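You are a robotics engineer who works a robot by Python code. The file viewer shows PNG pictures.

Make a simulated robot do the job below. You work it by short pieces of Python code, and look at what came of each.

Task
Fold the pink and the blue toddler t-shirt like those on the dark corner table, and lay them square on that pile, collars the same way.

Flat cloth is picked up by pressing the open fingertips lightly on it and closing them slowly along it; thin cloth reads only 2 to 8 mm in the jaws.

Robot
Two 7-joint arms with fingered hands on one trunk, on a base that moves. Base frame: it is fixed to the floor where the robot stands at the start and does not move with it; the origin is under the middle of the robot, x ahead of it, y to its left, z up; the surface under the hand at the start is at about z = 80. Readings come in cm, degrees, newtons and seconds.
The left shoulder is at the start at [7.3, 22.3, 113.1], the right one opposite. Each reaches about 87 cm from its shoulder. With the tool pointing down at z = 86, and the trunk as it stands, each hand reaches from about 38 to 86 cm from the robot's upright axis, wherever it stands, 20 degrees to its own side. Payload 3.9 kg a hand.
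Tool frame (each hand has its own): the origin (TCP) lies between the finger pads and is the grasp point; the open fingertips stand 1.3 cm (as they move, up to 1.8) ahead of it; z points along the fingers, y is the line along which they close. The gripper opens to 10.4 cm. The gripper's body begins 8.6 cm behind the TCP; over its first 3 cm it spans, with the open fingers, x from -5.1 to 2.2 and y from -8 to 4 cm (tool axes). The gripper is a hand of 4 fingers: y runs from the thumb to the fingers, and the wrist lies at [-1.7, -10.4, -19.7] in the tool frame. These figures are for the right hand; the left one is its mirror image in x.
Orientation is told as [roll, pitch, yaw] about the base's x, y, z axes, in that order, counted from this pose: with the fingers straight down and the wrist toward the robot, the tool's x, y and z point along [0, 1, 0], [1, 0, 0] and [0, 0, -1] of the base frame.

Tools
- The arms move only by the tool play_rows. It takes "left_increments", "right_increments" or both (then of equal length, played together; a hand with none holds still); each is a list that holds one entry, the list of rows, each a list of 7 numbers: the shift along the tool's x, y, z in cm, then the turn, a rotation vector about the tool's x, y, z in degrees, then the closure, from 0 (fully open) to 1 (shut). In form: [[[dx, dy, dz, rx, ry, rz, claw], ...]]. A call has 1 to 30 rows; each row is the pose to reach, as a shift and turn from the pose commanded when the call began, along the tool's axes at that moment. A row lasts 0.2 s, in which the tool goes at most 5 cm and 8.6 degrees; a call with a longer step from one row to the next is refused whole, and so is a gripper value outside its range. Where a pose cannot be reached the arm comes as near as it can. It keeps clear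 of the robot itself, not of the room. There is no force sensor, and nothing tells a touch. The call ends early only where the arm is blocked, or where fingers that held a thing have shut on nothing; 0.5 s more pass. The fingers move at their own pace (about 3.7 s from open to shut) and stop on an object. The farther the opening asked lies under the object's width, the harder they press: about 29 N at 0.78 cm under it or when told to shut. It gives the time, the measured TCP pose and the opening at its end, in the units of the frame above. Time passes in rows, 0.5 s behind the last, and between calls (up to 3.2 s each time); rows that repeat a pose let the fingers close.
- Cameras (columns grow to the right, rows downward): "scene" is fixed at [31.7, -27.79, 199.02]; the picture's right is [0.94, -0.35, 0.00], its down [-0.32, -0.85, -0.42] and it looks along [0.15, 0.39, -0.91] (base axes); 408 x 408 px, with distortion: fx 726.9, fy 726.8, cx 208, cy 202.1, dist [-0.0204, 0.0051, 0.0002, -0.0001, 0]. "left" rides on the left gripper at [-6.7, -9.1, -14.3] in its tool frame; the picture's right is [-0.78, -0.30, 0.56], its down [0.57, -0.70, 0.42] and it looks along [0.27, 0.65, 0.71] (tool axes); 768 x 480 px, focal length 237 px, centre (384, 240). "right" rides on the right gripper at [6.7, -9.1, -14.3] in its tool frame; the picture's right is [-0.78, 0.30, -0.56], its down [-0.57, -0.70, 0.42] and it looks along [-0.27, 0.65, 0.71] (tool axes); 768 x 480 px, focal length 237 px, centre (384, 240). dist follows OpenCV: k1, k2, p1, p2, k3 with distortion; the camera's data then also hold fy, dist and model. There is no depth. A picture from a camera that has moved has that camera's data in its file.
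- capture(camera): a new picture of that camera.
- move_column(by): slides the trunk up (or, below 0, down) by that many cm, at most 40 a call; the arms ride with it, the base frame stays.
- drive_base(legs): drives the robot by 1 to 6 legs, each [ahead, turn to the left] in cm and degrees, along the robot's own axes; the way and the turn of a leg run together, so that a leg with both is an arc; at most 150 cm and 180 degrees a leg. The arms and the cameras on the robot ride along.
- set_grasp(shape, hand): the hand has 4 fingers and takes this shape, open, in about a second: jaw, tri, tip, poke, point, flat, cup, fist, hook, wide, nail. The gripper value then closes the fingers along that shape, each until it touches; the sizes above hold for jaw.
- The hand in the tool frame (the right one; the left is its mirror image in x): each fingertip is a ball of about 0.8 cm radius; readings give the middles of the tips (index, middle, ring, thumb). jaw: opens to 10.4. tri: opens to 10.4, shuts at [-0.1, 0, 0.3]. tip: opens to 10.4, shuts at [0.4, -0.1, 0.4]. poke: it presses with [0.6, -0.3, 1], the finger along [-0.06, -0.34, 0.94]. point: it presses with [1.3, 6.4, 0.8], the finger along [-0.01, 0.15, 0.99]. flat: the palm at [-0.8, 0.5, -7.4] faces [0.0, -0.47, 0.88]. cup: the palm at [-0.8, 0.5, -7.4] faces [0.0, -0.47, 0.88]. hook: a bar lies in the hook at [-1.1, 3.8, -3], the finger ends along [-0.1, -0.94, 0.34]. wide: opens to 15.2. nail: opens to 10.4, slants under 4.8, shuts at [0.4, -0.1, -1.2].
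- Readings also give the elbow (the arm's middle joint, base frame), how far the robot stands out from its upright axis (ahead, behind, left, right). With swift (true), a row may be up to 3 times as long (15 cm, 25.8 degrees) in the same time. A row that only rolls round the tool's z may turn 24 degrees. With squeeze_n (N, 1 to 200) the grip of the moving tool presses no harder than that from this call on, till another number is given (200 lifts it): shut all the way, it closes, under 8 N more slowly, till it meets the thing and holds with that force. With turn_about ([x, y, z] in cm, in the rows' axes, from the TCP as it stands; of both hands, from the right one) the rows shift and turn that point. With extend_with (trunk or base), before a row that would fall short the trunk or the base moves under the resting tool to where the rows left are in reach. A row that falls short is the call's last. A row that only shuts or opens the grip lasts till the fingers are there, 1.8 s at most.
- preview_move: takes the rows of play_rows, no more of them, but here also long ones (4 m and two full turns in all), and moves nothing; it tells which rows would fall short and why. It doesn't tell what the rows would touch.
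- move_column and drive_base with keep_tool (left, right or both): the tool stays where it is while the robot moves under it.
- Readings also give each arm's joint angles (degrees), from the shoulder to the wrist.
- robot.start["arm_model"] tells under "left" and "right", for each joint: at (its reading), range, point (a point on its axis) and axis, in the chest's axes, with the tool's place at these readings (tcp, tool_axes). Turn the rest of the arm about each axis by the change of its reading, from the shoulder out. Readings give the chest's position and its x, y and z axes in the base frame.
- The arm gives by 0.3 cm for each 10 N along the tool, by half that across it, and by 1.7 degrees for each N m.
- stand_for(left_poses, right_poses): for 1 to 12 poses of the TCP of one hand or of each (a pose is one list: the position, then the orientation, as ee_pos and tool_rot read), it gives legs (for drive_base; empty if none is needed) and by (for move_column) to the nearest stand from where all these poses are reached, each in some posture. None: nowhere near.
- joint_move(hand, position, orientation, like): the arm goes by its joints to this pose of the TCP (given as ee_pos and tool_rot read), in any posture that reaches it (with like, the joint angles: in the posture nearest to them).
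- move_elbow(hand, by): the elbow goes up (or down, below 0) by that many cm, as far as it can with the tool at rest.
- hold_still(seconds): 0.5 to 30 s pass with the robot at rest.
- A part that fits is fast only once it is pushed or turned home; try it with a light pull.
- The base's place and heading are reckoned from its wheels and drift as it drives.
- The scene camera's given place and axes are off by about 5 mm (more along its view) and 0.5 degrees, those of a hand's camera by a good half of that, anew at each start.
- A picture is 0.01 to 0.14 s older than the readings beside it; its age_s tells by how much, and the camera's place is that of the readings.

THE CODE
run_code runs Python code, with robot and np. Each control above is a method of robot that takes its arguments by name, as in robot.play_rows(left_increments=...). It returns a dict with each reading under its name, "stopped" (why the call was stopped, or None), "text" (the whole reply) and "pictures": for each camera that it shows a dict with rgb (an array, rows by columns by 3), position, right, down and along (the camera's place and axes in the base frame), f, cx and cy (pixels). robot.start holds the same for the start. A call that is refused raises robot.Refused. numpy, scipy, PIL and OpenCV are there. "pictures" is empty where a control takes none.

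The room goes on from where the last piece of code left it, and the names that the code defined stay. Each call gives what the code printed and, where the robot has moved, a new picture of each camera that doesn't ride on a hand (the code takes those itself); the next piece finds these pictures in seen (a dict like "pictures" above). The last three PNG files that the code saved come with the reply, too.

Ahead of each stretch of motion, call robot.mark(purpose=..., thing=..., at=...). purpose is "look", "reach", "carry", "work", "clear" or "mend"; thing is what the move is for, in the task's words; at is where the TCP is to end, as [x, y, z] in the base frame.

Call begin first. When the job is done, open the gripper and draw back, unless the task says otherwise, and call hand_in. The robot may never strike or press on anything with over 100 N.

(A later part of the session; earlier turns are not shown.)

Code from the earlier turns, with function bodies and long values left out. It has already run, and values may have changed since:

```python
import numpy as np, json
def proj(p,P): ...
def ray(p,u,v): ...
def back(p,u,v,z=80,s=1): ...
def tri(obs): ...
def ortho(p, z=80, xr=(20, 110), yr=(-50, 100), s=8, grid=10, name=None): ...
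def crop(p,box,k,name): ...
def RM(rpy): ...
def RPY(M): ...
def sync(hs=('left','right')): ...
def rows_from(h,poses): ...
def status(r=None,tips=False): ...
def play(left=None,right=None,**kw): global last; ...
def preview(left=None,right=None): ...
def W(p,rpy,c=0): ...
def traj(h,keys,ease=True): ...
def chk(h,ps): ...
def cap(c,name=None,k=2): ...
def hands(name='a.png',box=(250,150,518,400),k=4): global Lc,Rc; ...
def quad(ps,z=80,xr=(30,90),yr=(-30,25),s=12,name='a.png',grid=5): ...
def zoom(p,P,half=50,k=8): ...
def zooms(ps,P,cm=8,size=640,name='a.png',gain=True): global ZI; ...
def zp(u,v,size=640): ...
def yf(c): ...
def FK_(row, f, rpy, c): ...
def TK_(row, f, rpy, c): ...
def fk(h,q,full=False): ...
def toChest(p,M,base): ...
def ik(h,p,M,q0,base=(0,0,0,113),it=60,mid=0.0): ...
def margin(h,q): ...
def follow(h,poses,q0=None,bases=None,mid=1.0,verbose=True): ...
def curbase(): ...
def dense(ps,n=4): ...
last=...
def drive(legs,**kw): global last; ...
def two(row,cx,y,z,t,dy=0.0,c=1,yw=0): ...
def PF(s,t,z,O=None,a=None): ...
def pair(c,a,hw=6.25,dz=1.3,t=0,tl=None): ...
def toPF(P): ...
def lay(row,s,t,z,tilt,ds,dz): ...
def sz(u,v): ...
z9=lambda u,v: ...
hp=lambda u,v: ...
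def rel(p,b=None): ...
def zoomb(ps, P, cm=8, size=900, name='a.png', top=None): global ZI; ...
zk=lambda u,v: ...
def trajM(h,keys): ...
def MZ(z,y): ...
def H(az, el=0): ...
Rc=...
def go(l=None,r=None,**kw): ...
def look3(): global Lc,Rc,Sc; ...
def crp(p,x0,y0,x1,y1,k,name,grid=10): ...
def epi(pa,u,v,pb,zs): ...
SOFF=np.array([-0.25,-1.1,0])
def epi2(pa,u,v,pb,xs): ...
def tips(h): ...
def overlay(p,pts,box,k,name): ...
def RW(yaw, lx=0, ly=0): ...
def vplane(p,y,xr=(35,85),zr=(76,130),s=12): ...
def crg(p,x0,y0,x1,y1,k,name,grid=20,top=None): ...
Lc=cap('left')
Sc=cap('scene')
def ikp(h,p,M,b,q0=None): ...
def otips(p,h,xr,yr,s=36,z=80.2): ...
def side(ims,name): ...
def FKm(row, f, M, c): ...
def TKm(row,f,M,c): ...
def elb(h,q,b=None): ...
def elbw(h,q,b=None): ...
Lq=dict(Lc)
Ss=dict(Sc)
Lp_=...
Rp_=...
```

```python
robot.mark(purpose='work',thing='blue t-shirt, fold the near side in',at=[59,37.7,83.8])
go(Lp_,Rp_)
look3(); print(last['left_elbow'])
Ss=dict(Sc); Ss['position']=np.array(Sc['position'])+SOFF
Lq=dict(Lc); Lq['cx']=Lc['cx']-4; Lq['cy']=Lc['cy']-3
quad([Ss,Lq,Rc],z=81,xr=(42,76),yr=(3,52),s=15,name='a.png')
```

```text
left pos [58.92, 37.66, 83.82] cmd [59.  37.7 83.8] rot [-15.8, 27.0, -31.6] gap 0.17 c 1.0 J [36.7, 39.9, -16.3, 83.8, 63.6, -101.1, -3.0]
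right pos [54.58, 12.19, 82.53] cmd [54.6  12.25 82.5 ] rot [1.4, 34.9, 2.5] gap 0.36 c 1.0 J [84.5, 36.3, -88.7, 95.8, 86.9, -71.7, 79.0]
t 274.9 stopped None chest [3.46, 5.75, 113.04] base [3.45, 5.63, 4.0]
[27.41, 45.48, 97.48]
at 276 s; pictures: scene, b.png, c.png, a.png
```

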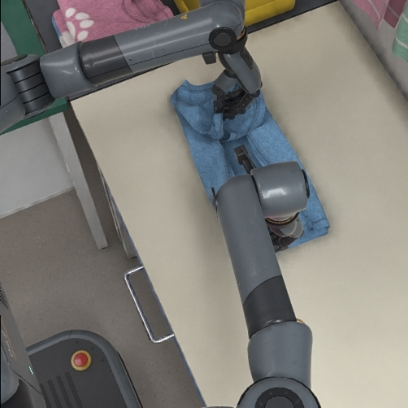

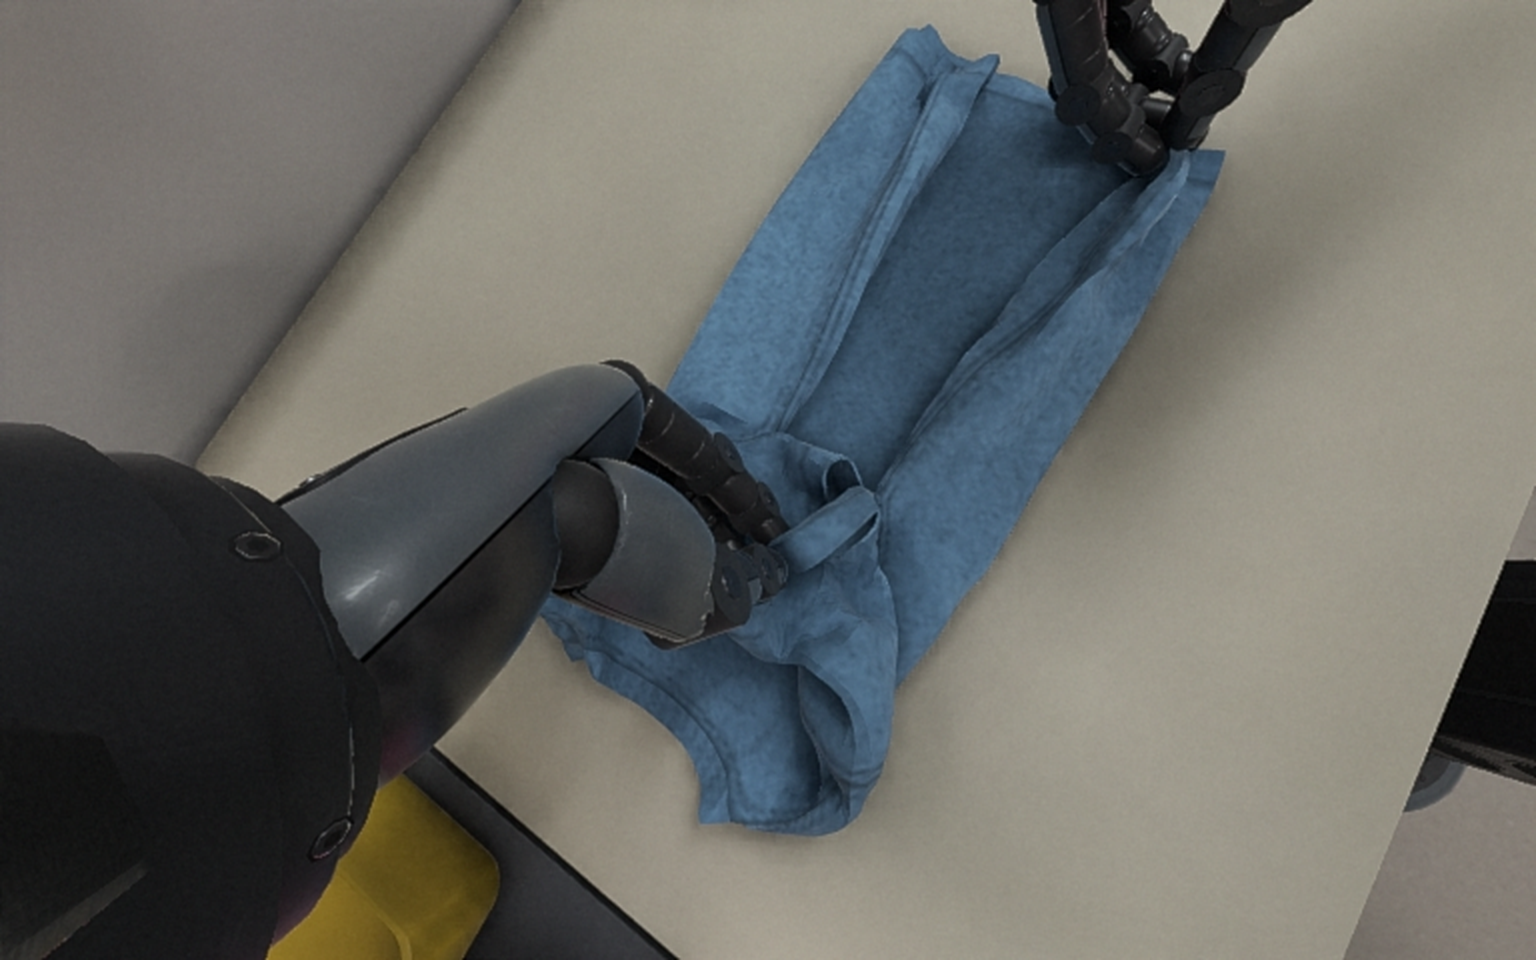

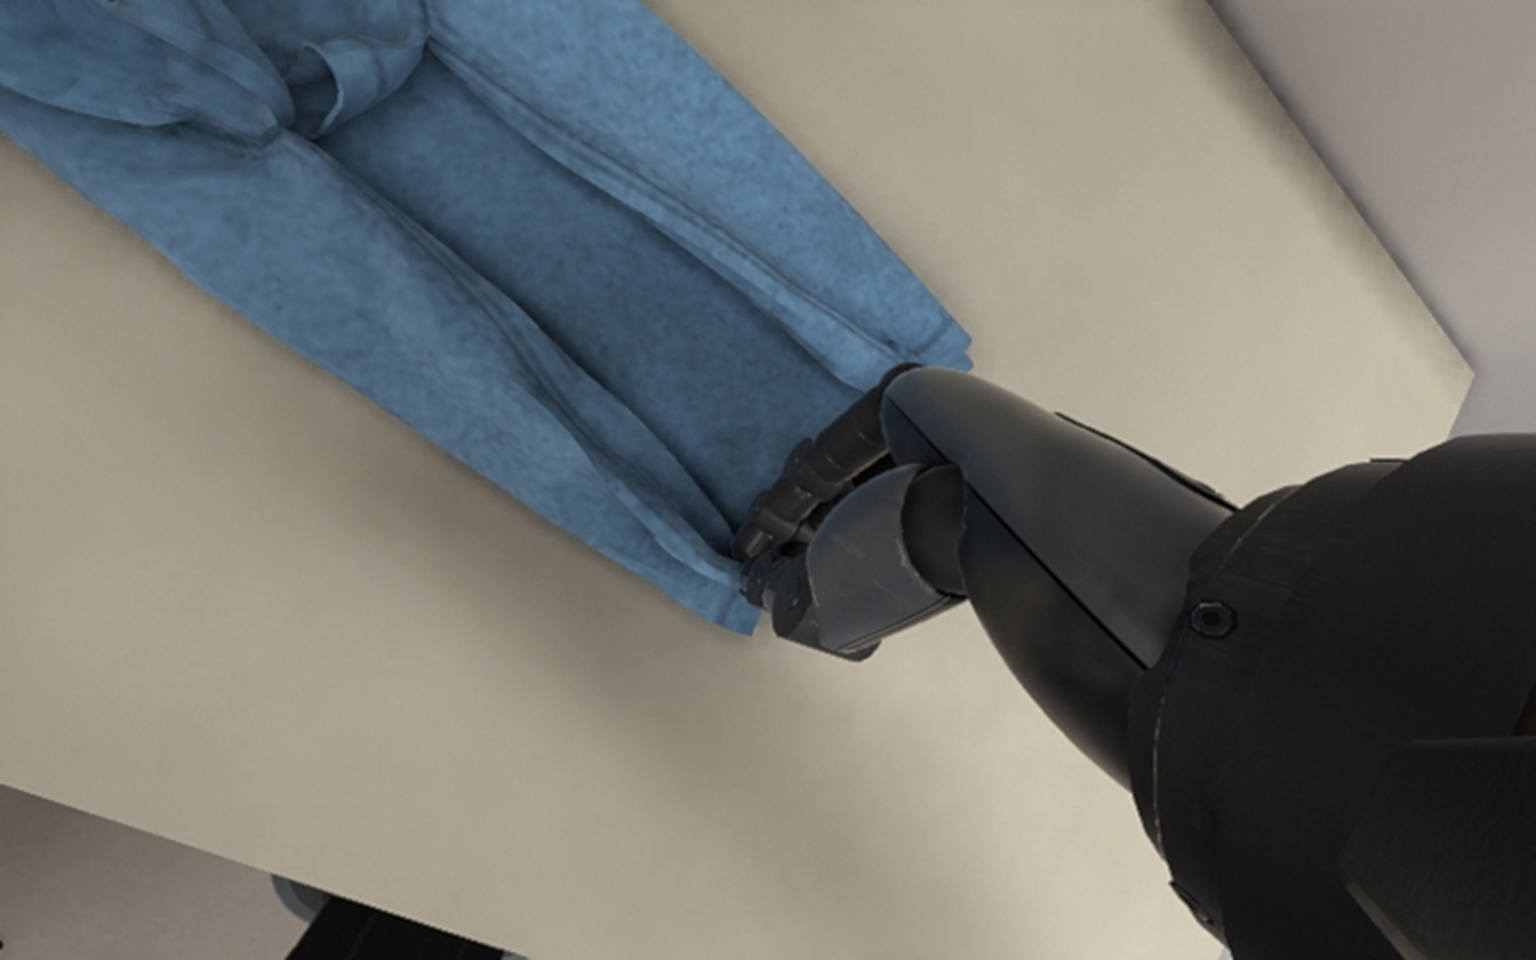

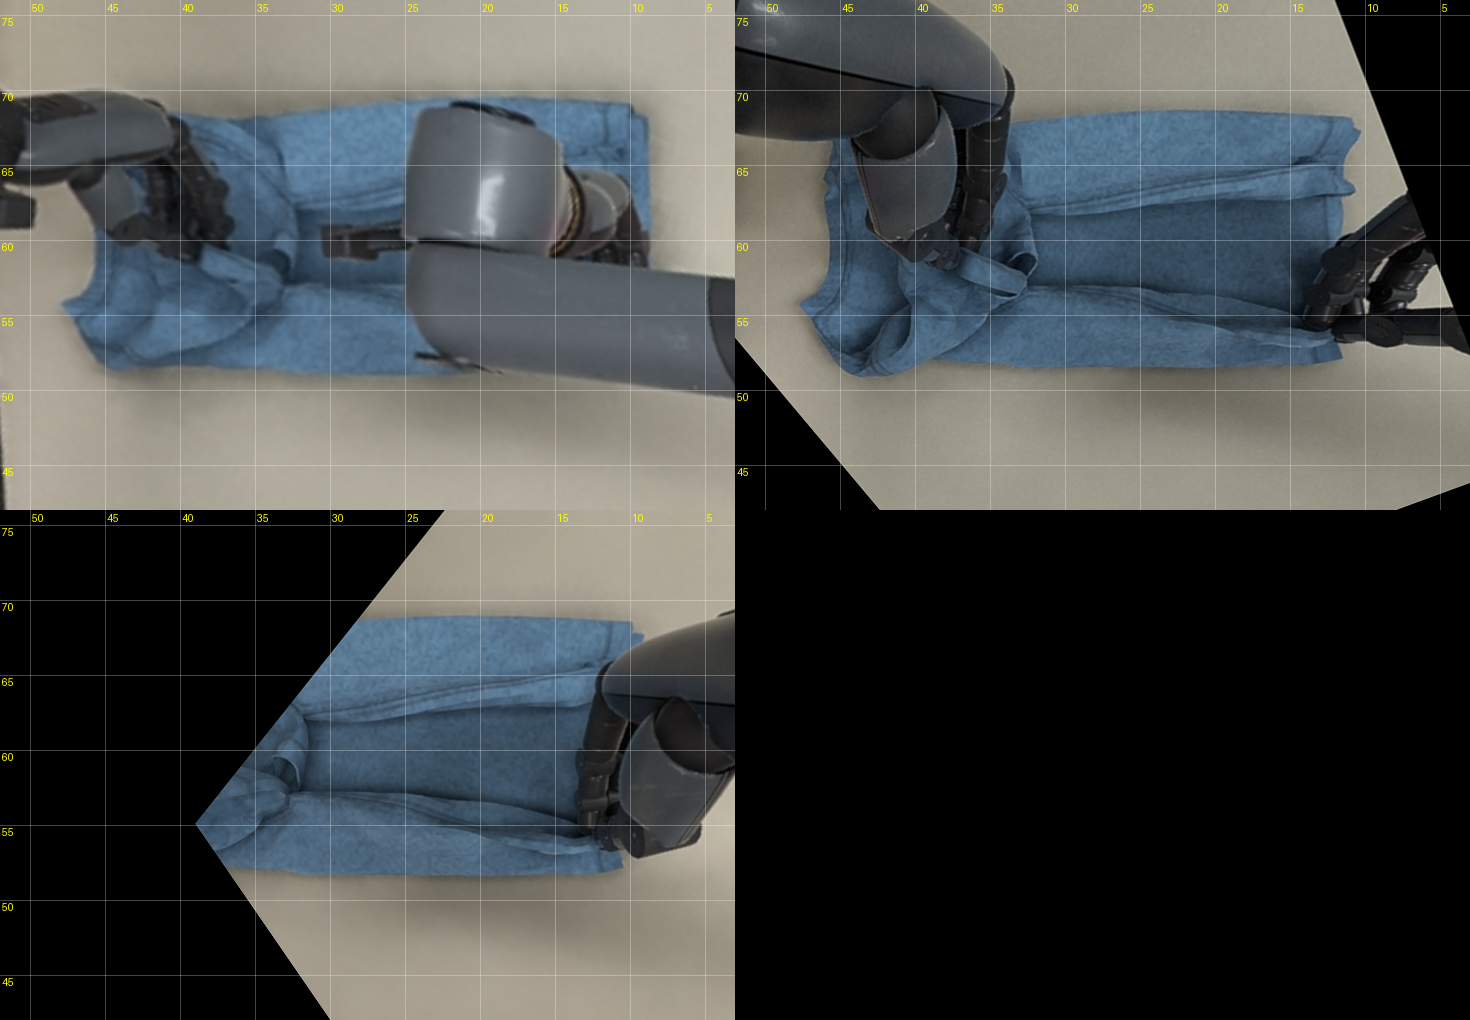

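```python
print(last['stands out'])
Lp_=trajM('left',[(2,(59.2,37.6,83.9),RW(-28,-24),0.88),TKm(6,(57.6,38.3,82.7),RW(-28,0),0.74),TKm(9,(60.3,37.3,82.3),RW(-28,13),0.74),TKm(12,(63.3,36.1,82.4),RW(-31,15),0.74),(15,(66,32.5,87),RW(-42,10),0.72),(25,(66.3,13,86),RW(-90,0),0.70)])
Rp_=trajM('right',[(2,(55.0,12.25,82.8),RW(2,-27),0.9),TKm(6,(53.0,12.6,82.1),RW(2,-2),0.78),TKm(9,(55.6,12.6,81.55),RW(2,12),0.78),TKm(12,(59.0,12.6,81.55),RW(6,13),0.78),(15,(59,12,85.5),RW(22,9),0.75),(25,(54.5,11,86),RW(90,0),0.70)])
print(chk('left',Lp_),chk('right',Rp_)); follow('left',Lp_[3::4]); follow('right',Rp_[3::4]); print(preview(Lp_,Rp_))
for ps_ in (Lp_,Rp_): print([(round(float((p_+M_@np.array([0,-yf(c_),0.3]))[2]),1),round(float((p_+M_@np.array([0,yf(c_),0.38]))[2]),1)) for p_,M_,c_ in ps_[:15]])
```

```text
[67.0, 24.0, 46.0, 36.0]
(np.float64(2.68), np.float64(6.6)) (np.float64(1.74), np.float64(9.14))
left [59.3 37.5 83.4] [ -6.  11. -29.] J [ 25.  49. -17. 101.  63. -81.  -2.] err 0.0 0.0 elb z 97
left [61.1 36.7 83. ] [  5.  -9. -28.] J [ 11.  49. -15. 112.  50. -58.  -3.] err 0.0 0.0 elb z 95
left [65.  35.  83.2] [  8. -13. -32.] J [ 17.  46. -18. 106.  48. -52.  -8.] err 0.0 0.0 elb z 94
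left [66.1 31.1 87. ] [  6.  -6. -47.] J [ 31.  50. -24. 101.  67. -62. -20.] err 0.0 0.0 elb z 99
left [66.2 21.4 86.5] [  3.  -2. -71.] J [ 47.  42. -35.  89.  81. -71. -38.] err 0.0 0.0 elb z 101
left [66.3 13.4 86. ] [  0.  -0. -89.] J [ 60.  31. -44.  73.  90. -77. -52.] err 0.0 0.0 elb z 104
right [55.  12.5 82.6] [ 1. 15.  2.] J [ 85.  40. -95. 110.  60. -69.  98.] err 0.0 0.0 elb z 115
right [56.4 12.7 82.3] [-0. -9.  2.] J [ 77.  38. -98. 115.  26. -79. 112.] err 0.0 0.0 elb z 111
right [60.8 12.8 82.3] [ -1. -13.   6.] J [ 72.  38. -94. 108.  19. -74. 104.] err 0.0 0.0 elb z 108
right [58.4 11.8 85.6] [-4. -7. 29.] J [ 74.  50. -91. 117.  27. -58.  81.] err 0.0 0.0 elb z 111
right [56.1 11.3 85.9] [-3. -3. 64.] J [ 82.  57. -95. 118.  57. -32.  36.] err 0.0 0.0 elb z 116
right [54.6 11.  86. ] [-0. -0. 89.] J [ 89.  54. -94. 110. 106. -34. -21.] err 0.0 0.0 elb z 119
every row is in reach
left fingertips at the last pose, as now bent (base frame): [[65.5, 11.8, 85.7], [67.4, 12.1, 85.7], [69.3, 12.6, 86.1], [66.3, 13.0, 86.1]]
right fingertips at the last pose, as now bent (base frame): [[53.8, 11.8, 85.7], [55.6, 11.9, 85.7], [57.5, 11.4, 86.0], [54.5, 10.7, 86.0]]
[(84.1, 83.1), (84.2, 83.0), (84.0, 82.9), (83.5, 82.7), (83.0, 82.6), (82.7, 82.6), (82.5, 82.8), (82.4, 83.0), (82.3, 83.1), (82.3, 83.1), (82.3, 83.2), (82.4, 83.3), (83.5, 84.3), (85.4, 86.0), (86.4, 86.9)]
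[(83.0, 81.8), (83.1, 81.8), (83.0, 81.8), (82.7, 81.8), (82.4, 81.8), (82.1, 81.9), (81.9, 82.0), (81.7, 82.2), (81.5, 82.3), (81.5, 82.3), (81.5, 82.3), (81.5, 82.4), (82.4, 83.1), (84.0, 84.6), (84.9, 85.4)]
at 280 s; pictures: scene
```

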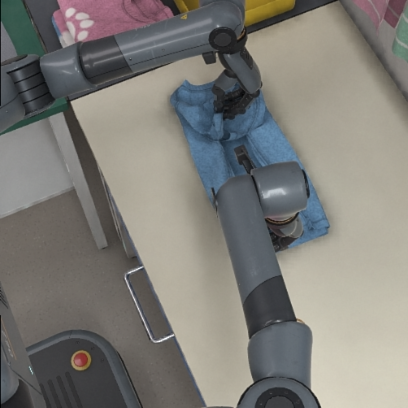

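```python
Lp_=trajM('left',[(2,(59.2,37.6,84.0),RW(-28,-24),0.88),TKm(6,(57.6,38.3,83.0),RW(-28,2),0.76),TKm(9,(60.2,37.3,82.3),RW(-28,18),0.76),TKm(12,(63.2,36.1,82.4),RW(-31,21),0.76),(15,(65.6,32.5,87),RW(-42,14),0.72),(27,(66.3,12,86),RW(-90,0),0.70)])
Rp_=trajM('right',[(2,(55.0,12.25,82.8),RW(2,-27),0.9),TKm(6,(53.0,12.6,82.1),RW(2,-2),0.78),TKm(9,(55.6,12.6,81.55),RW(2,12),0.78),TKm(12,(59.0,12.6,81.55),RW(6,13),0.78),(15,(59,12,85.5),RW(22,9),0.75),(27,(54.5,11,86),RW(90,0),0.70)])
print(chk('left',Lp_),chk('right',Rp_))
robot.mark(purpose='reach',thing='blue t-shirt, hem corners',at=[66.3,11,81.2])
go(Lp_,Rp_)
look3(); print(last['left_elbow'],last['stands out'])
Ss=dict(Sc); Ss['position']=np.array(Sc['position'])+SOFF
Lq=dict(Lc); Lq['cx']=Lc['cx']-4; Lq['cy']=Lc['cy']-3
quad([Ss,Lq,Rc],z=81,xr=(42,76),yr=(3,52),s=15,name='a.png')
```

```text
(np.float64(2.33), np.float64(7.2)) (np.float64(1.75), np.float64(7.58))
left pos [66.27, 12.0, 86.05] cmd [66.3 12.  86. ] rot [0.1, -0.1, -89.8] gap 3.0 c 0.7 J [55.3, 22.1, -31.8, 71.6, 77.5, -85.1, -52.5]
right pos [54.45, 10.9, 85.94] cmd [54.5 11.  86. ] rot [-0.1, 0.0, 90.0] gap 3.02 c 0.7 J [123.1, 35.6, -146.3, 106.2, 44.9, 23.3, 56.4]
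t 285.9 stopped None chest [3.49, 5.73, 112.99] base [3.45, 5.63, 4.0]
[35.41, 35.21, 100.29] [70.0, 24.0, 35.0, 31.0]
at 286 s; pictures: scene, b.png, c.png, a.png
```

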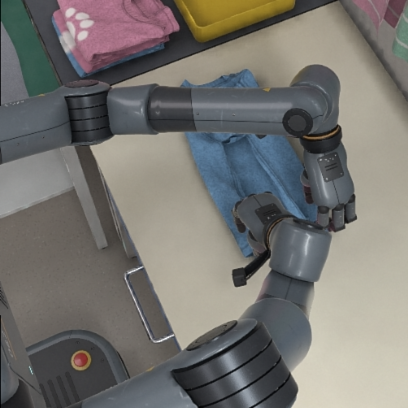

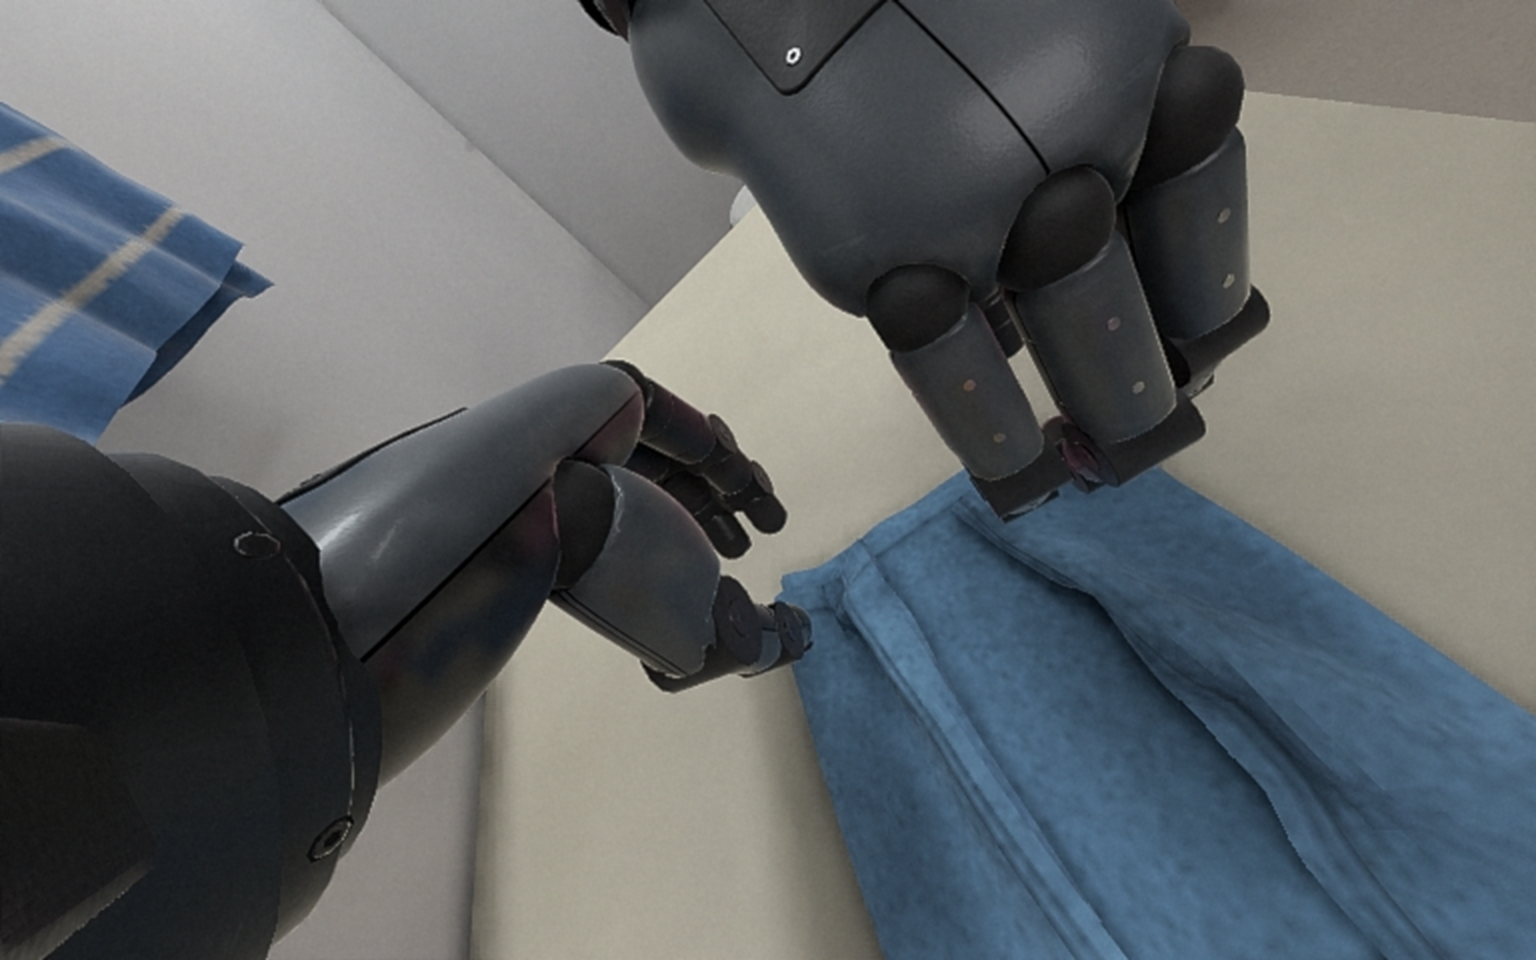

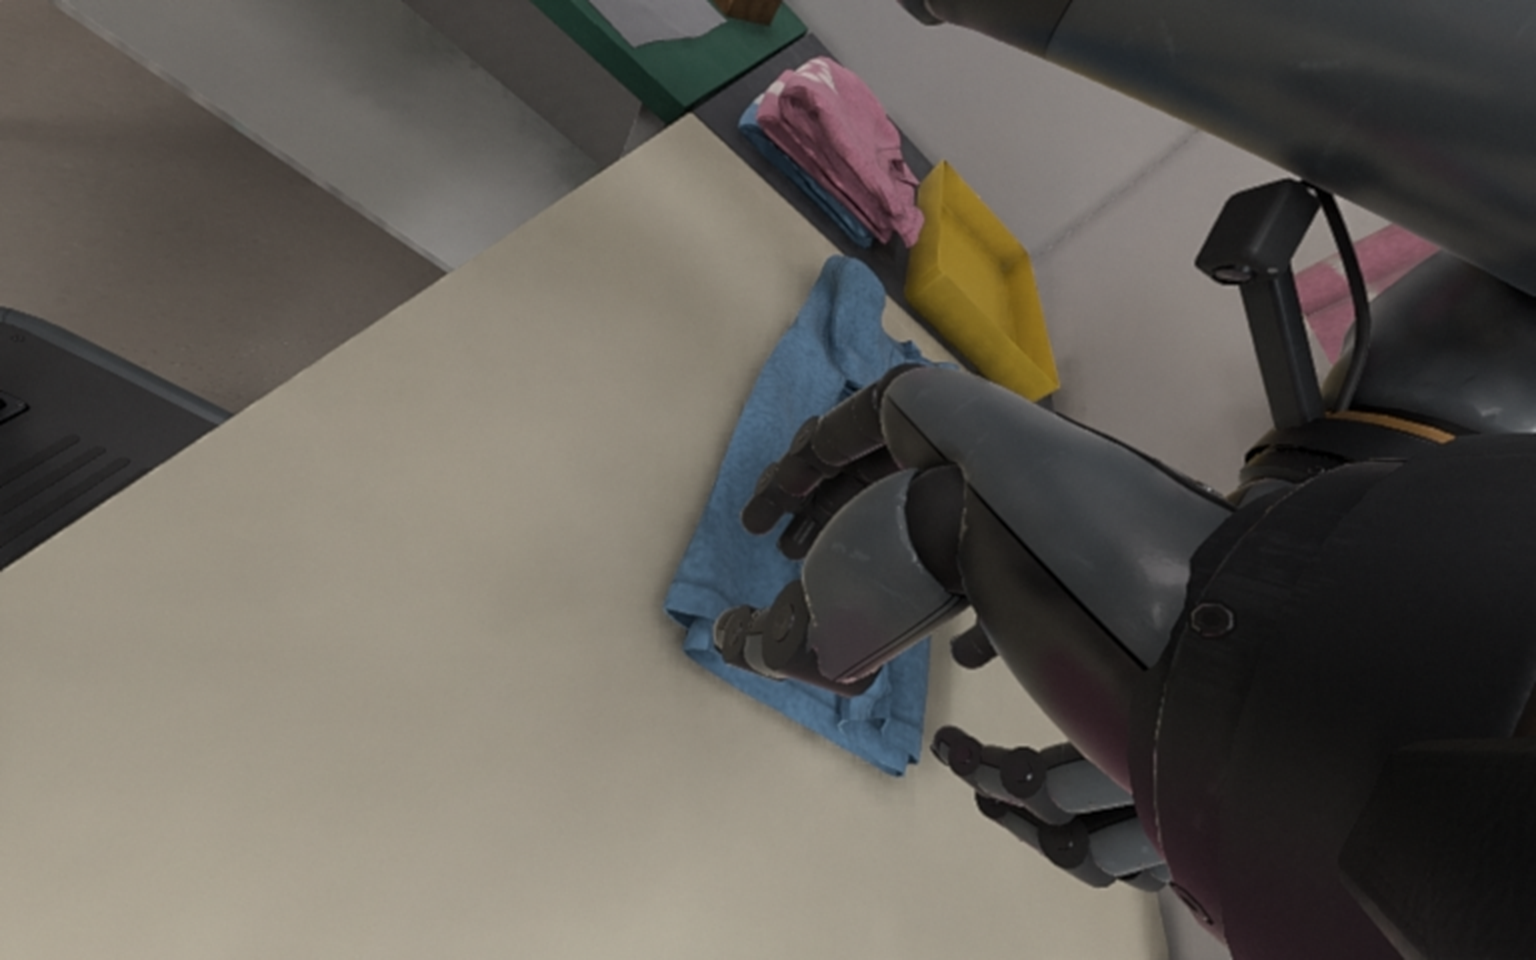

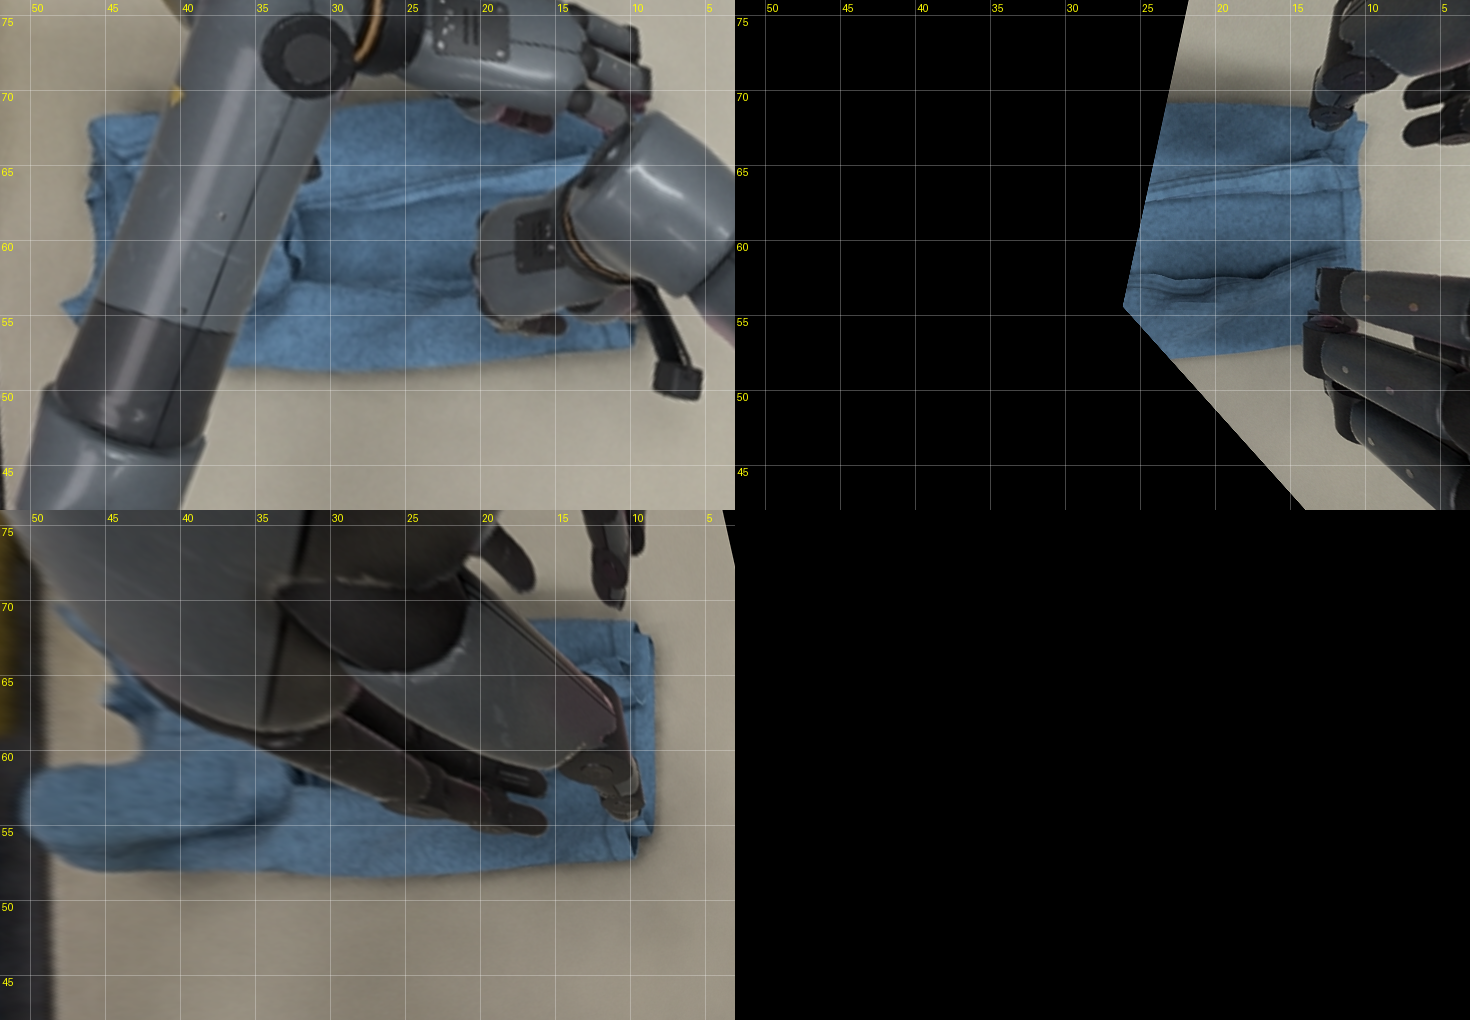

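```python
def arc(b,d,t):
    h=np.radians(b[2]); tt=np.radians(t)
    L_=d if abs(t)<1e-6 else d*np.sin(tt/2)/(tt/2)
    return (b[0]+L_*np.cos(h+tt/2),b[1]+L_*np.sin(h+tt/2),b[2]+t,113)
for leg in ([9,18],[10,15],[8,14]):
    b1=arc(curbase(),*leg); print(leg,np.round(b1,1))
    for h_,x_,yw_ in (('left',66.2,-90),('right',54.9,90)):
        q_=last[h_+'_joint angles']
        for (y_,z_,ly_) in ((11.5,81,0),(19,92,8),(28,94.5,15),(37,90,22),(40,85,25),(43.5,81.5,0),(43.5,81.5,15),(43,104,0)):
            q_=ikp(h_,(x_,y_,z_),RW(yw_,0,ly_),b1,q_)
```

```text
[9, 18] [ 12.2   7.8  22.  113. ]
left (66.2, 11.5, 81) [ 57.   5. -47.  71.  76. -79. -52.] 0.0 0.0
left (66.2, 19, 92) [ 59.  17. -36.  80.  90. -87. -52.] 0.0 0.0
left (66.2, 28, 94.5) [ 59.  26. -30.  76. 102. -91. -61.] 0.0 0.0
left (66.2, 37, 90) [ 59.  29. -29.  58. 109. -97. -79.] 0.0 0.0
left (66.2, 40, 85) [  63.   25.  -30.   37.  110. -100.  -93.] 0.0 0.0
left (66.2, 43.5, 81.5) [ 62.  32. -44.  55.  98. -90. -85.] 0.0 0.0
left (66.2, 43.5, 81.5) [ 67.  25. -39.  30. 106. -97. -99.] 0.0 0.0
left (66.2, 43, 104) [  80.   42.  -45.   60.  113. -102.  -70.] 0.0 0.0
right (54.9, 11.5, 81) [ 101.   81. -136.  137.   44.  -10.   31.] 0.0 0.0
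right (54.9, 19, 92) [ 130.   65. -130.  136.  102.  -21.   11.] 0.0 0.0
right (54.9, 28, 94.5) [ 121.   49. -110.  118.  111.  -38.   13.] 0.0 0.0
right (54.9, 37, 90) [ 111.   27. -102.   93.  111.  -49.   12.] 0.0 0.0
right (54.9, 40, 85) [ 104.   16. -101.   80.  107.  -53.   11.] 0.0 0.0
right (54.9, 43.5, 81.5) [  97.   24. -109.   92.   76.  -21.   34.] 0.0 0.0
right (54.9, 43.5, 81.5) [ 105.   12. -109.   78.  109.  -36.   11.] 0.0 0.0
right (54.9, 43, 104) [117.  37. -94.  97. 112. -39.  13.] 0.0 0.0
[10, 15] [ 13.3   7.7  19.  113. ]
left (66.2, 11.5, 81) [ 52.  10. -46.  80.  74. -79. -49.] 0.0 0.0
left (66.2, 19, 92) [ 55.  22. -34.  88.  89. -87. -49.] 0.0 0.0
left (66.2, 28, 94.5) [ 54.  31. -28.  84. 102. -91. -58.] 0.0 0.0
left (66.2, 37, 90) [ 53.  35. -26.  67. 110. -96. -75.] 0.0 0.0
left (66.2, 40, 85) [ 54.  33. -28.  53. 112. -98. -87.] 0.0 0.0
left (66.2, 43.5, 81.5) [ 55.  39. -42.  66.  98. -89. -81.] 0.0 0.0
left (66.2, 43.5, 81.5) [ 57.  35. -37.  50. 109. -94. -92.] 0.0 0.0
left (66.2, 43, 104) [  75.   49.  -41.   70.  114. -101.  -66.] 0.0 0.0
right (54.9, 11.5, 81) [  99.   77. -133.  137.   43.  -11.   33.] 0.0 0.0
right (54.9, 19, 92) [ 132.   59. -129.  135.  104.  -18.   11.] 0.0 0.0
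right (54.9, 28, 94.5) [ 122.   45. -109.  117.  112.  -37.   13.] 0.0 0.0
right (54.9, 37, 90) [ 112.   23. -101.   91.  111.  -49.   12.] 0.0 0.0
right (54.9, 40, 85) [ 104.   12. -100.   78.  107.  -54.   10.] 0.0 0.0
right (54.9, 43.5, 81.5) [  99.   19. -109.   90.   78.  -20.   33.] 0.0 0.0
right (54.9, 43.5, 81.5) [ 106.    8. -108.   76.  111.  -36.   10.] 0.0 0.0
right (54.9, 43, 104) [118.  32. -93.  95. 113. -39.  12.] 0.0 0.0
[8, 14] [ 11.3   7.3  18.  113. ]
left (66.2, 11.5, 81) [ 54.  10. -45.  74.  75. -79. -51.] 0.0 0.0
left (66.2, 19, 92) [ 57.  22. -34.  83.  90. -87. -51.] 0.0 0.0
left (66.2, 28, 94.5) [ 56.  31. -28.  78. 102. -92. -60.] 0.0 0.0
left (66.2, 37, 90) [ 56.  34. -26.  60. 110. -97. -78.] 0.0 0.0
left (66.2, 40, 85) [  60.   31.  -28.   42.  110. -100.  -92.] 0.0 0.0
left (66.2, 43.5, 81.5) [ 58.  37. -42.  58.  98. -90. -84.] 0.0 0.0
left (66.2, 43.5, 81.5) [ 63.  31. -37.  36. 107. -96. -97.] 0.0 0.0
left (66.2, 43, 104) [  78.   47.  -43.   63.  113. -102.  -69.] 0.0 0.0
right (54.9, 11.5, 81) [ 104.   71. -136.  132.   47.   -6.   33.] 0.0 0.0
right (54.9, 19, 92) [ 114.   64. -113.  131.   98.  -31.   10.] 0.0 0.0
right (54.9, 28, 94.5) [ 113.   45. -100.  112.  107.  -45.   11.] 0.0 0.0
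right (54.9, 37, 90) [107.  21. -96.  85. 108. -55.   9.] 0.0 0.0
right (54.9, 40, 85) [100.   9. -95.  71. 104. -58.   6.] 0.0 0.0
right (54.9, 43.5, 81.5) [  93.   18. -101.   85.   83.  -26.   21.] 0.0 0.0
right (54.9, 43.5, 81.5) [ 97.   7. -98.  69. 101. -45.   7.] 0.0 0.0
right (54.9, 43, 104) [109.  30. -83.  90. 105. -47.  11.] 0.0 0.0
at 286 s; pictures: none, as the robot has not moved
```

```python
robot.mark(purpose='reach',thing='blue t-shirt, hem corners',at=[66.0,11.5,81])
drive([[10,15]],keep_tool='both')
Lp_=trajM('left',[(4,(66.0,11.6,83.0),RW(-90),0.66)])
Rp_=trajM('right',[(4,(55.0,10.9,83.0),RW(90),0.66)])
go(Lp_,Rp_)
look3()
Lq=dict(Lc); Lq['cx']=Lc['cx']-4; Lq['cy']=Lc['cy']-3
side([otips(Lq,'left',(55,73),(4,22),z=80.4),otips(Rc,'right',(48,66),(4,22),z=80.4)],'a.png')
```

```text
left pos [66.08, 11.95, 86.06] cmd [66.08 11.95 86.06] rot [-0.1, 0.0, -90.2] gap 3.0 c 0.7 J [54.4, 10.5, -41.6, 83.1, 74.5, -85.2, -45.0]
right pos [54.28, 10.87, 86.01] cmd [54.28 10.87 86.01] rot [0.0, -0.3, 89.9] gap 3.02 c 0.7 J [117.4, 77.5, -147.5, 128.8, -28.0, 9.1, 107.8]
t 289.8 stopped None chest [13.08, 7.73, 112.97] base [12.89, 7.92, 19.2]
left pos [65.98, 11.55, 82.99] cmd [66.  11.6 83. ] rot [-0.1, 0.1, -90.2] gap 3.42 c 0.66 J [54.2, 11.9, -46.4, 81.6, 76.1, -80.1, -46.4]
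right pos [55.04, 10.93, 82.98] cmd [55.  10.9 83. ] rot [0.0, -0.3, 89.9] gap 3.38 c 0.66 J [108.2, 75.7, -142.3, 125.6, -27.2, 6.9, 104.2]
t 291.1 stopped None chest [13.11, 7.73, 113.02] base [12.89, 7.93, 19.1]
at 291 s; pictures: scene, b.png, c.png, a.png
```

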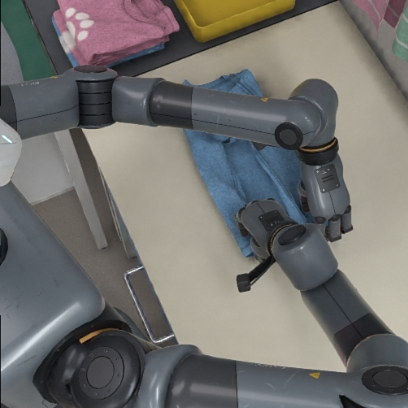

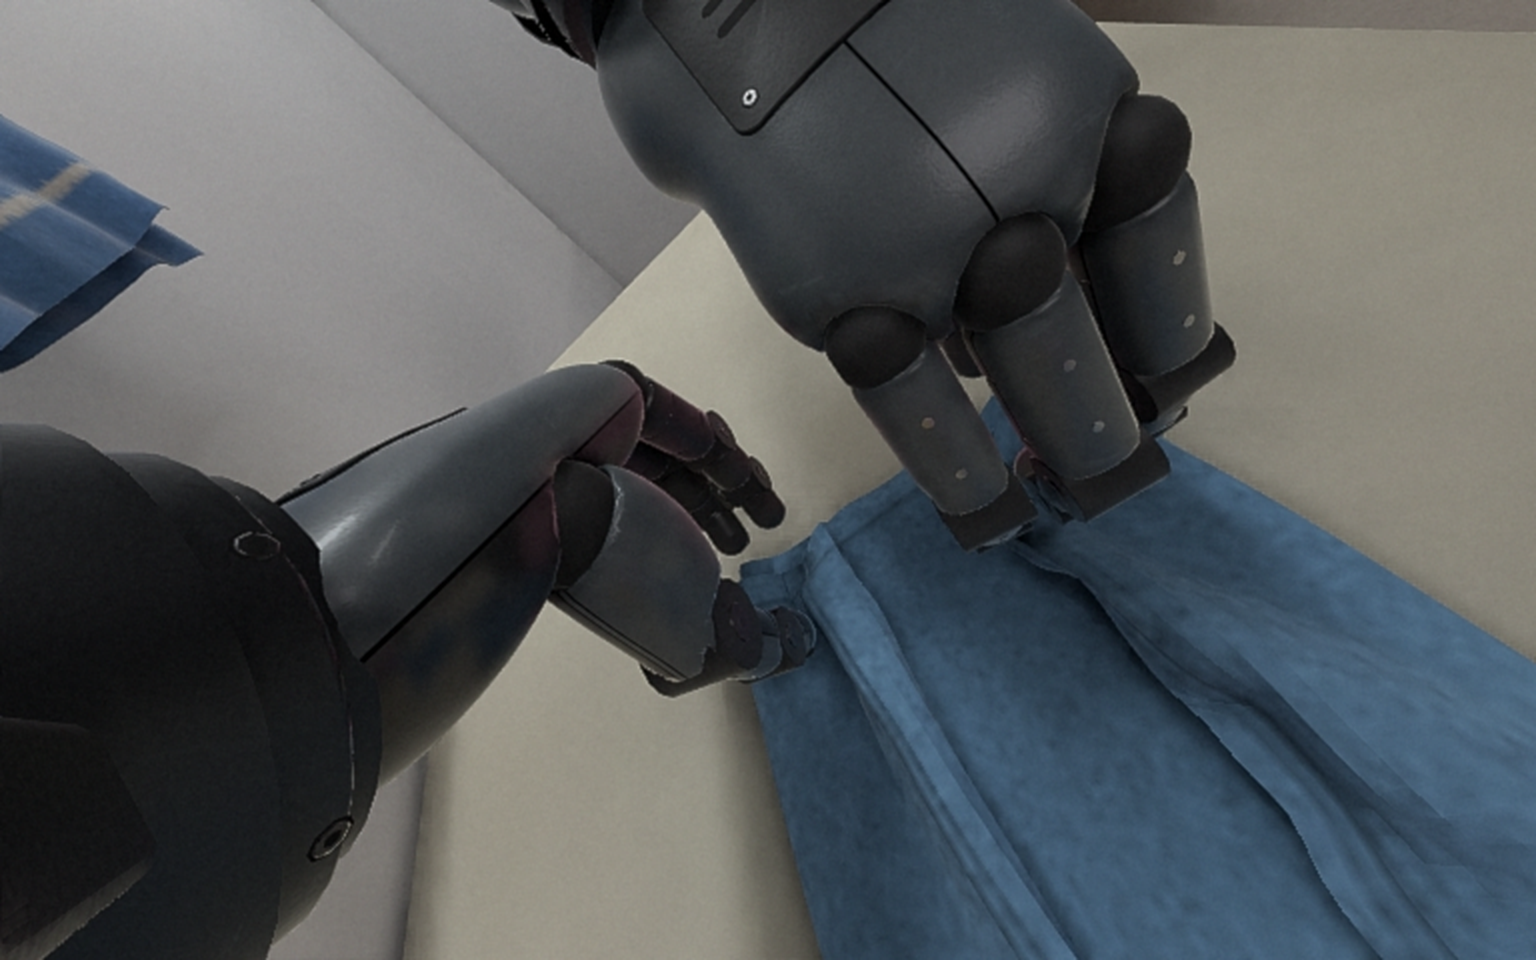

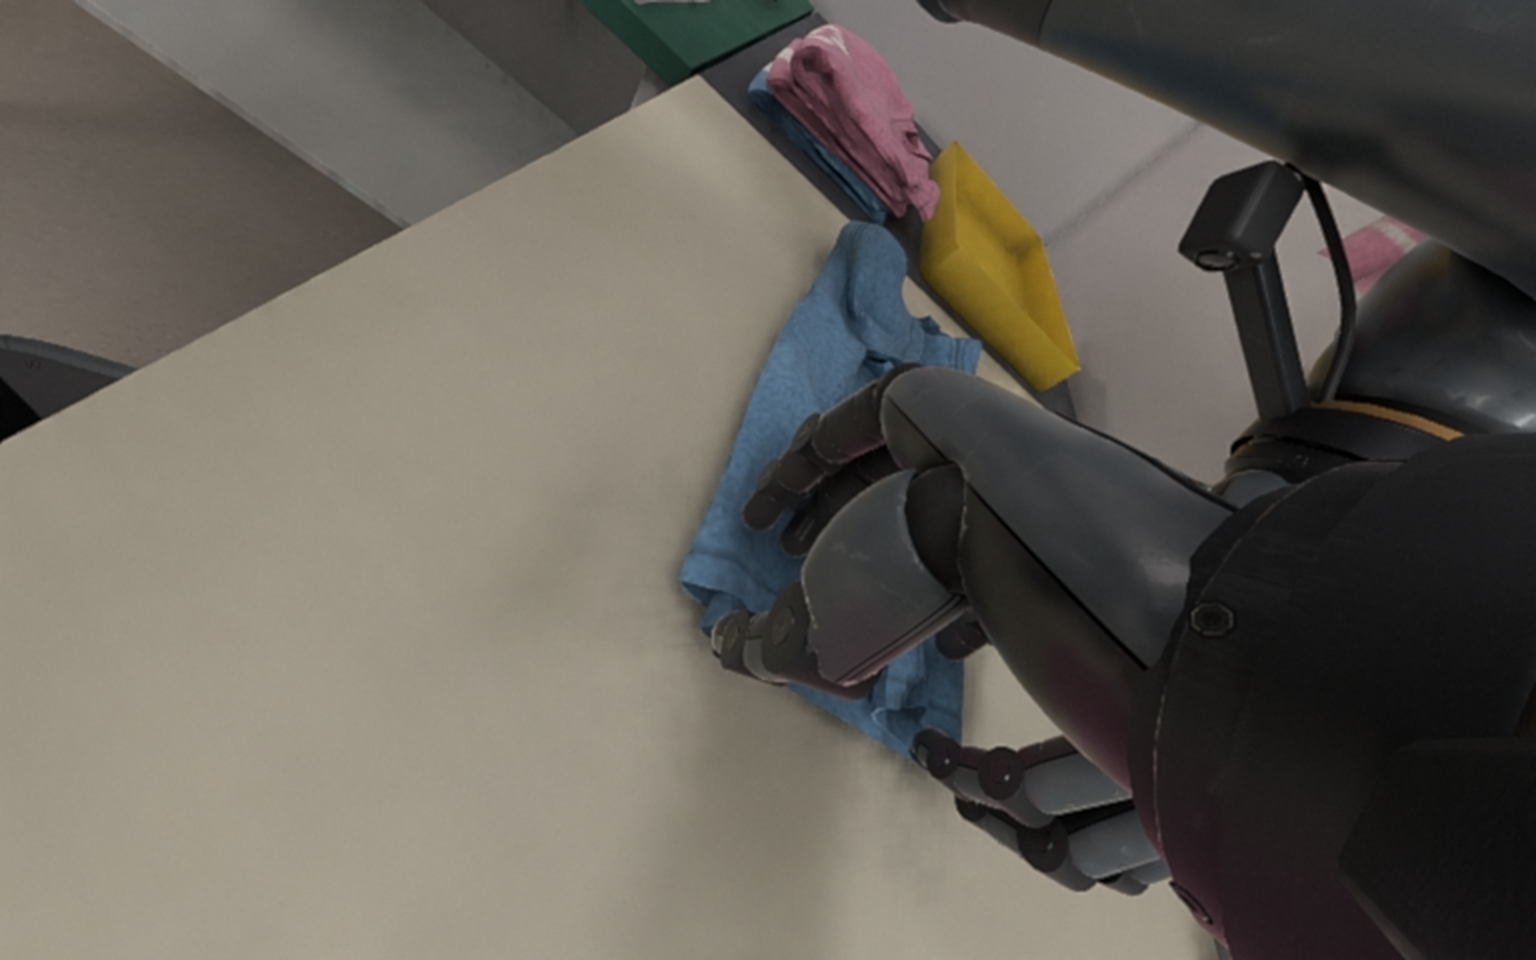

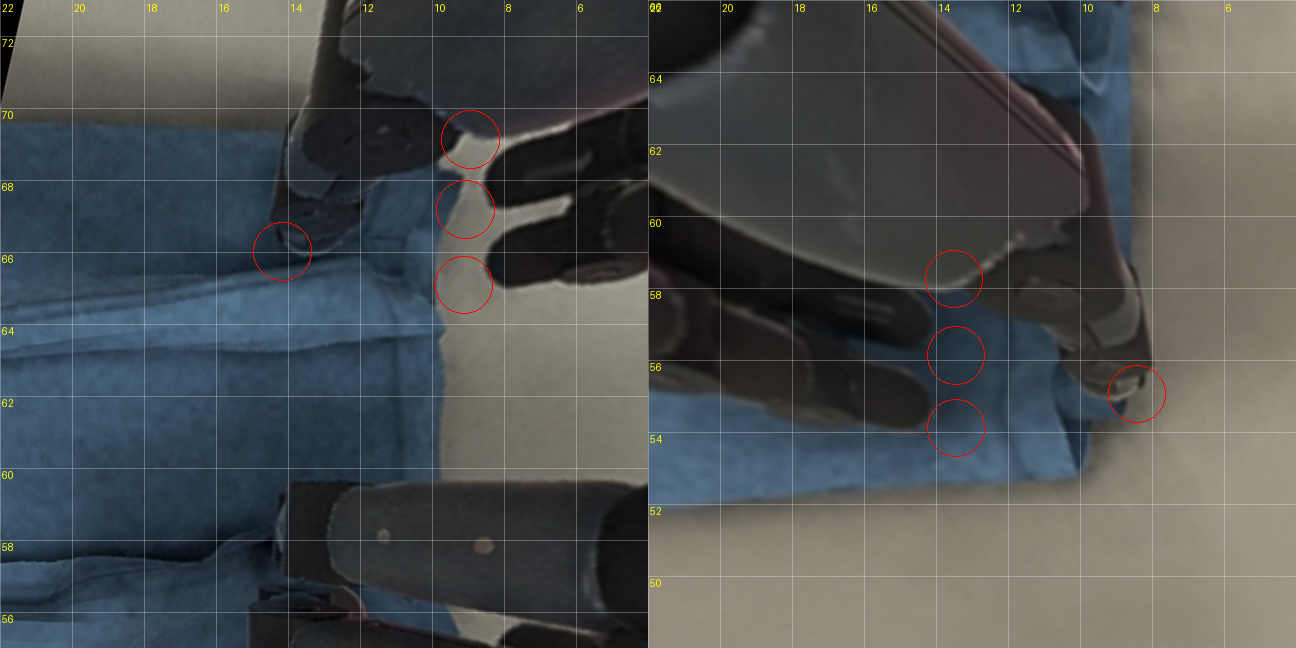

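```python
Lp_=trajM('left',[(3,(66.1,11.7,80.9),RW(-90,0,-3.5),0.66),(4,(66.1,11.7,80.87),RW(-90,0,-3.5),0.67),(13,(66.1,12.75,80.85),RW(-90,0,-2),1.0),(15,(66.1,12.75,80.9),RW(-90,0,-2),1.0),(19,(66.1,13.4,85.0),RW(-90,0,3),1.0)])
Rp_=trajM('right',[(3,(55.3,10.65,80.9),RW(90,0,-3.5),0.66),(4,(55.3,10.65,80.87),RW(90,0,-3.5),0.67),(13,(55.3,11.7,80.85),RW(90,0,-2),1.0),(15,(55.3,11.7,80.9),RW(90,0,-2),1.0),(19,(55.3,12.35,85.0),RW(90,0,3),1.0)])
go(Lp_,Rp_)
look3()
print(last['left_fingertips'],last['right_fingertips'])
```

```text
left pos [66.11, 13.36, 85.06] cmd [66.1 13.4 85. ] rot [0.1, -3.0, -90.0] gap 0.67 c 1.0 J [53.3, 14.4, -42.6, 83.9, 79.1, -81.6, -47.7]
right pos [55.32, 12.36, 84.99] cmd [55.3  12.35 85.  ] rot [0.1, 2.9, 90.0] gap 0.49 c 1.0 J [117.9, 69.4, -146.9, 125.2, -23.5, 8.2, 109.0]
t 296.0 stopped None chest [13.11, 7.73, 113.01] base [12.89, 7.93, 19.1]
[[-0.77, 1.3, 0.36], [1.1, 1.31, 0.4], [3.01, 0.68, 0.13], [0.03, -0.3, 0.02]] [[0.82, 1.21, 0.48], [-1.09, 1.09, 0.41], [-3.05, 0.55, -0.03], [-0.01, -0.12, -0.13]]
at 296 s; pictures: scene, b.png, c.png, a.png
```

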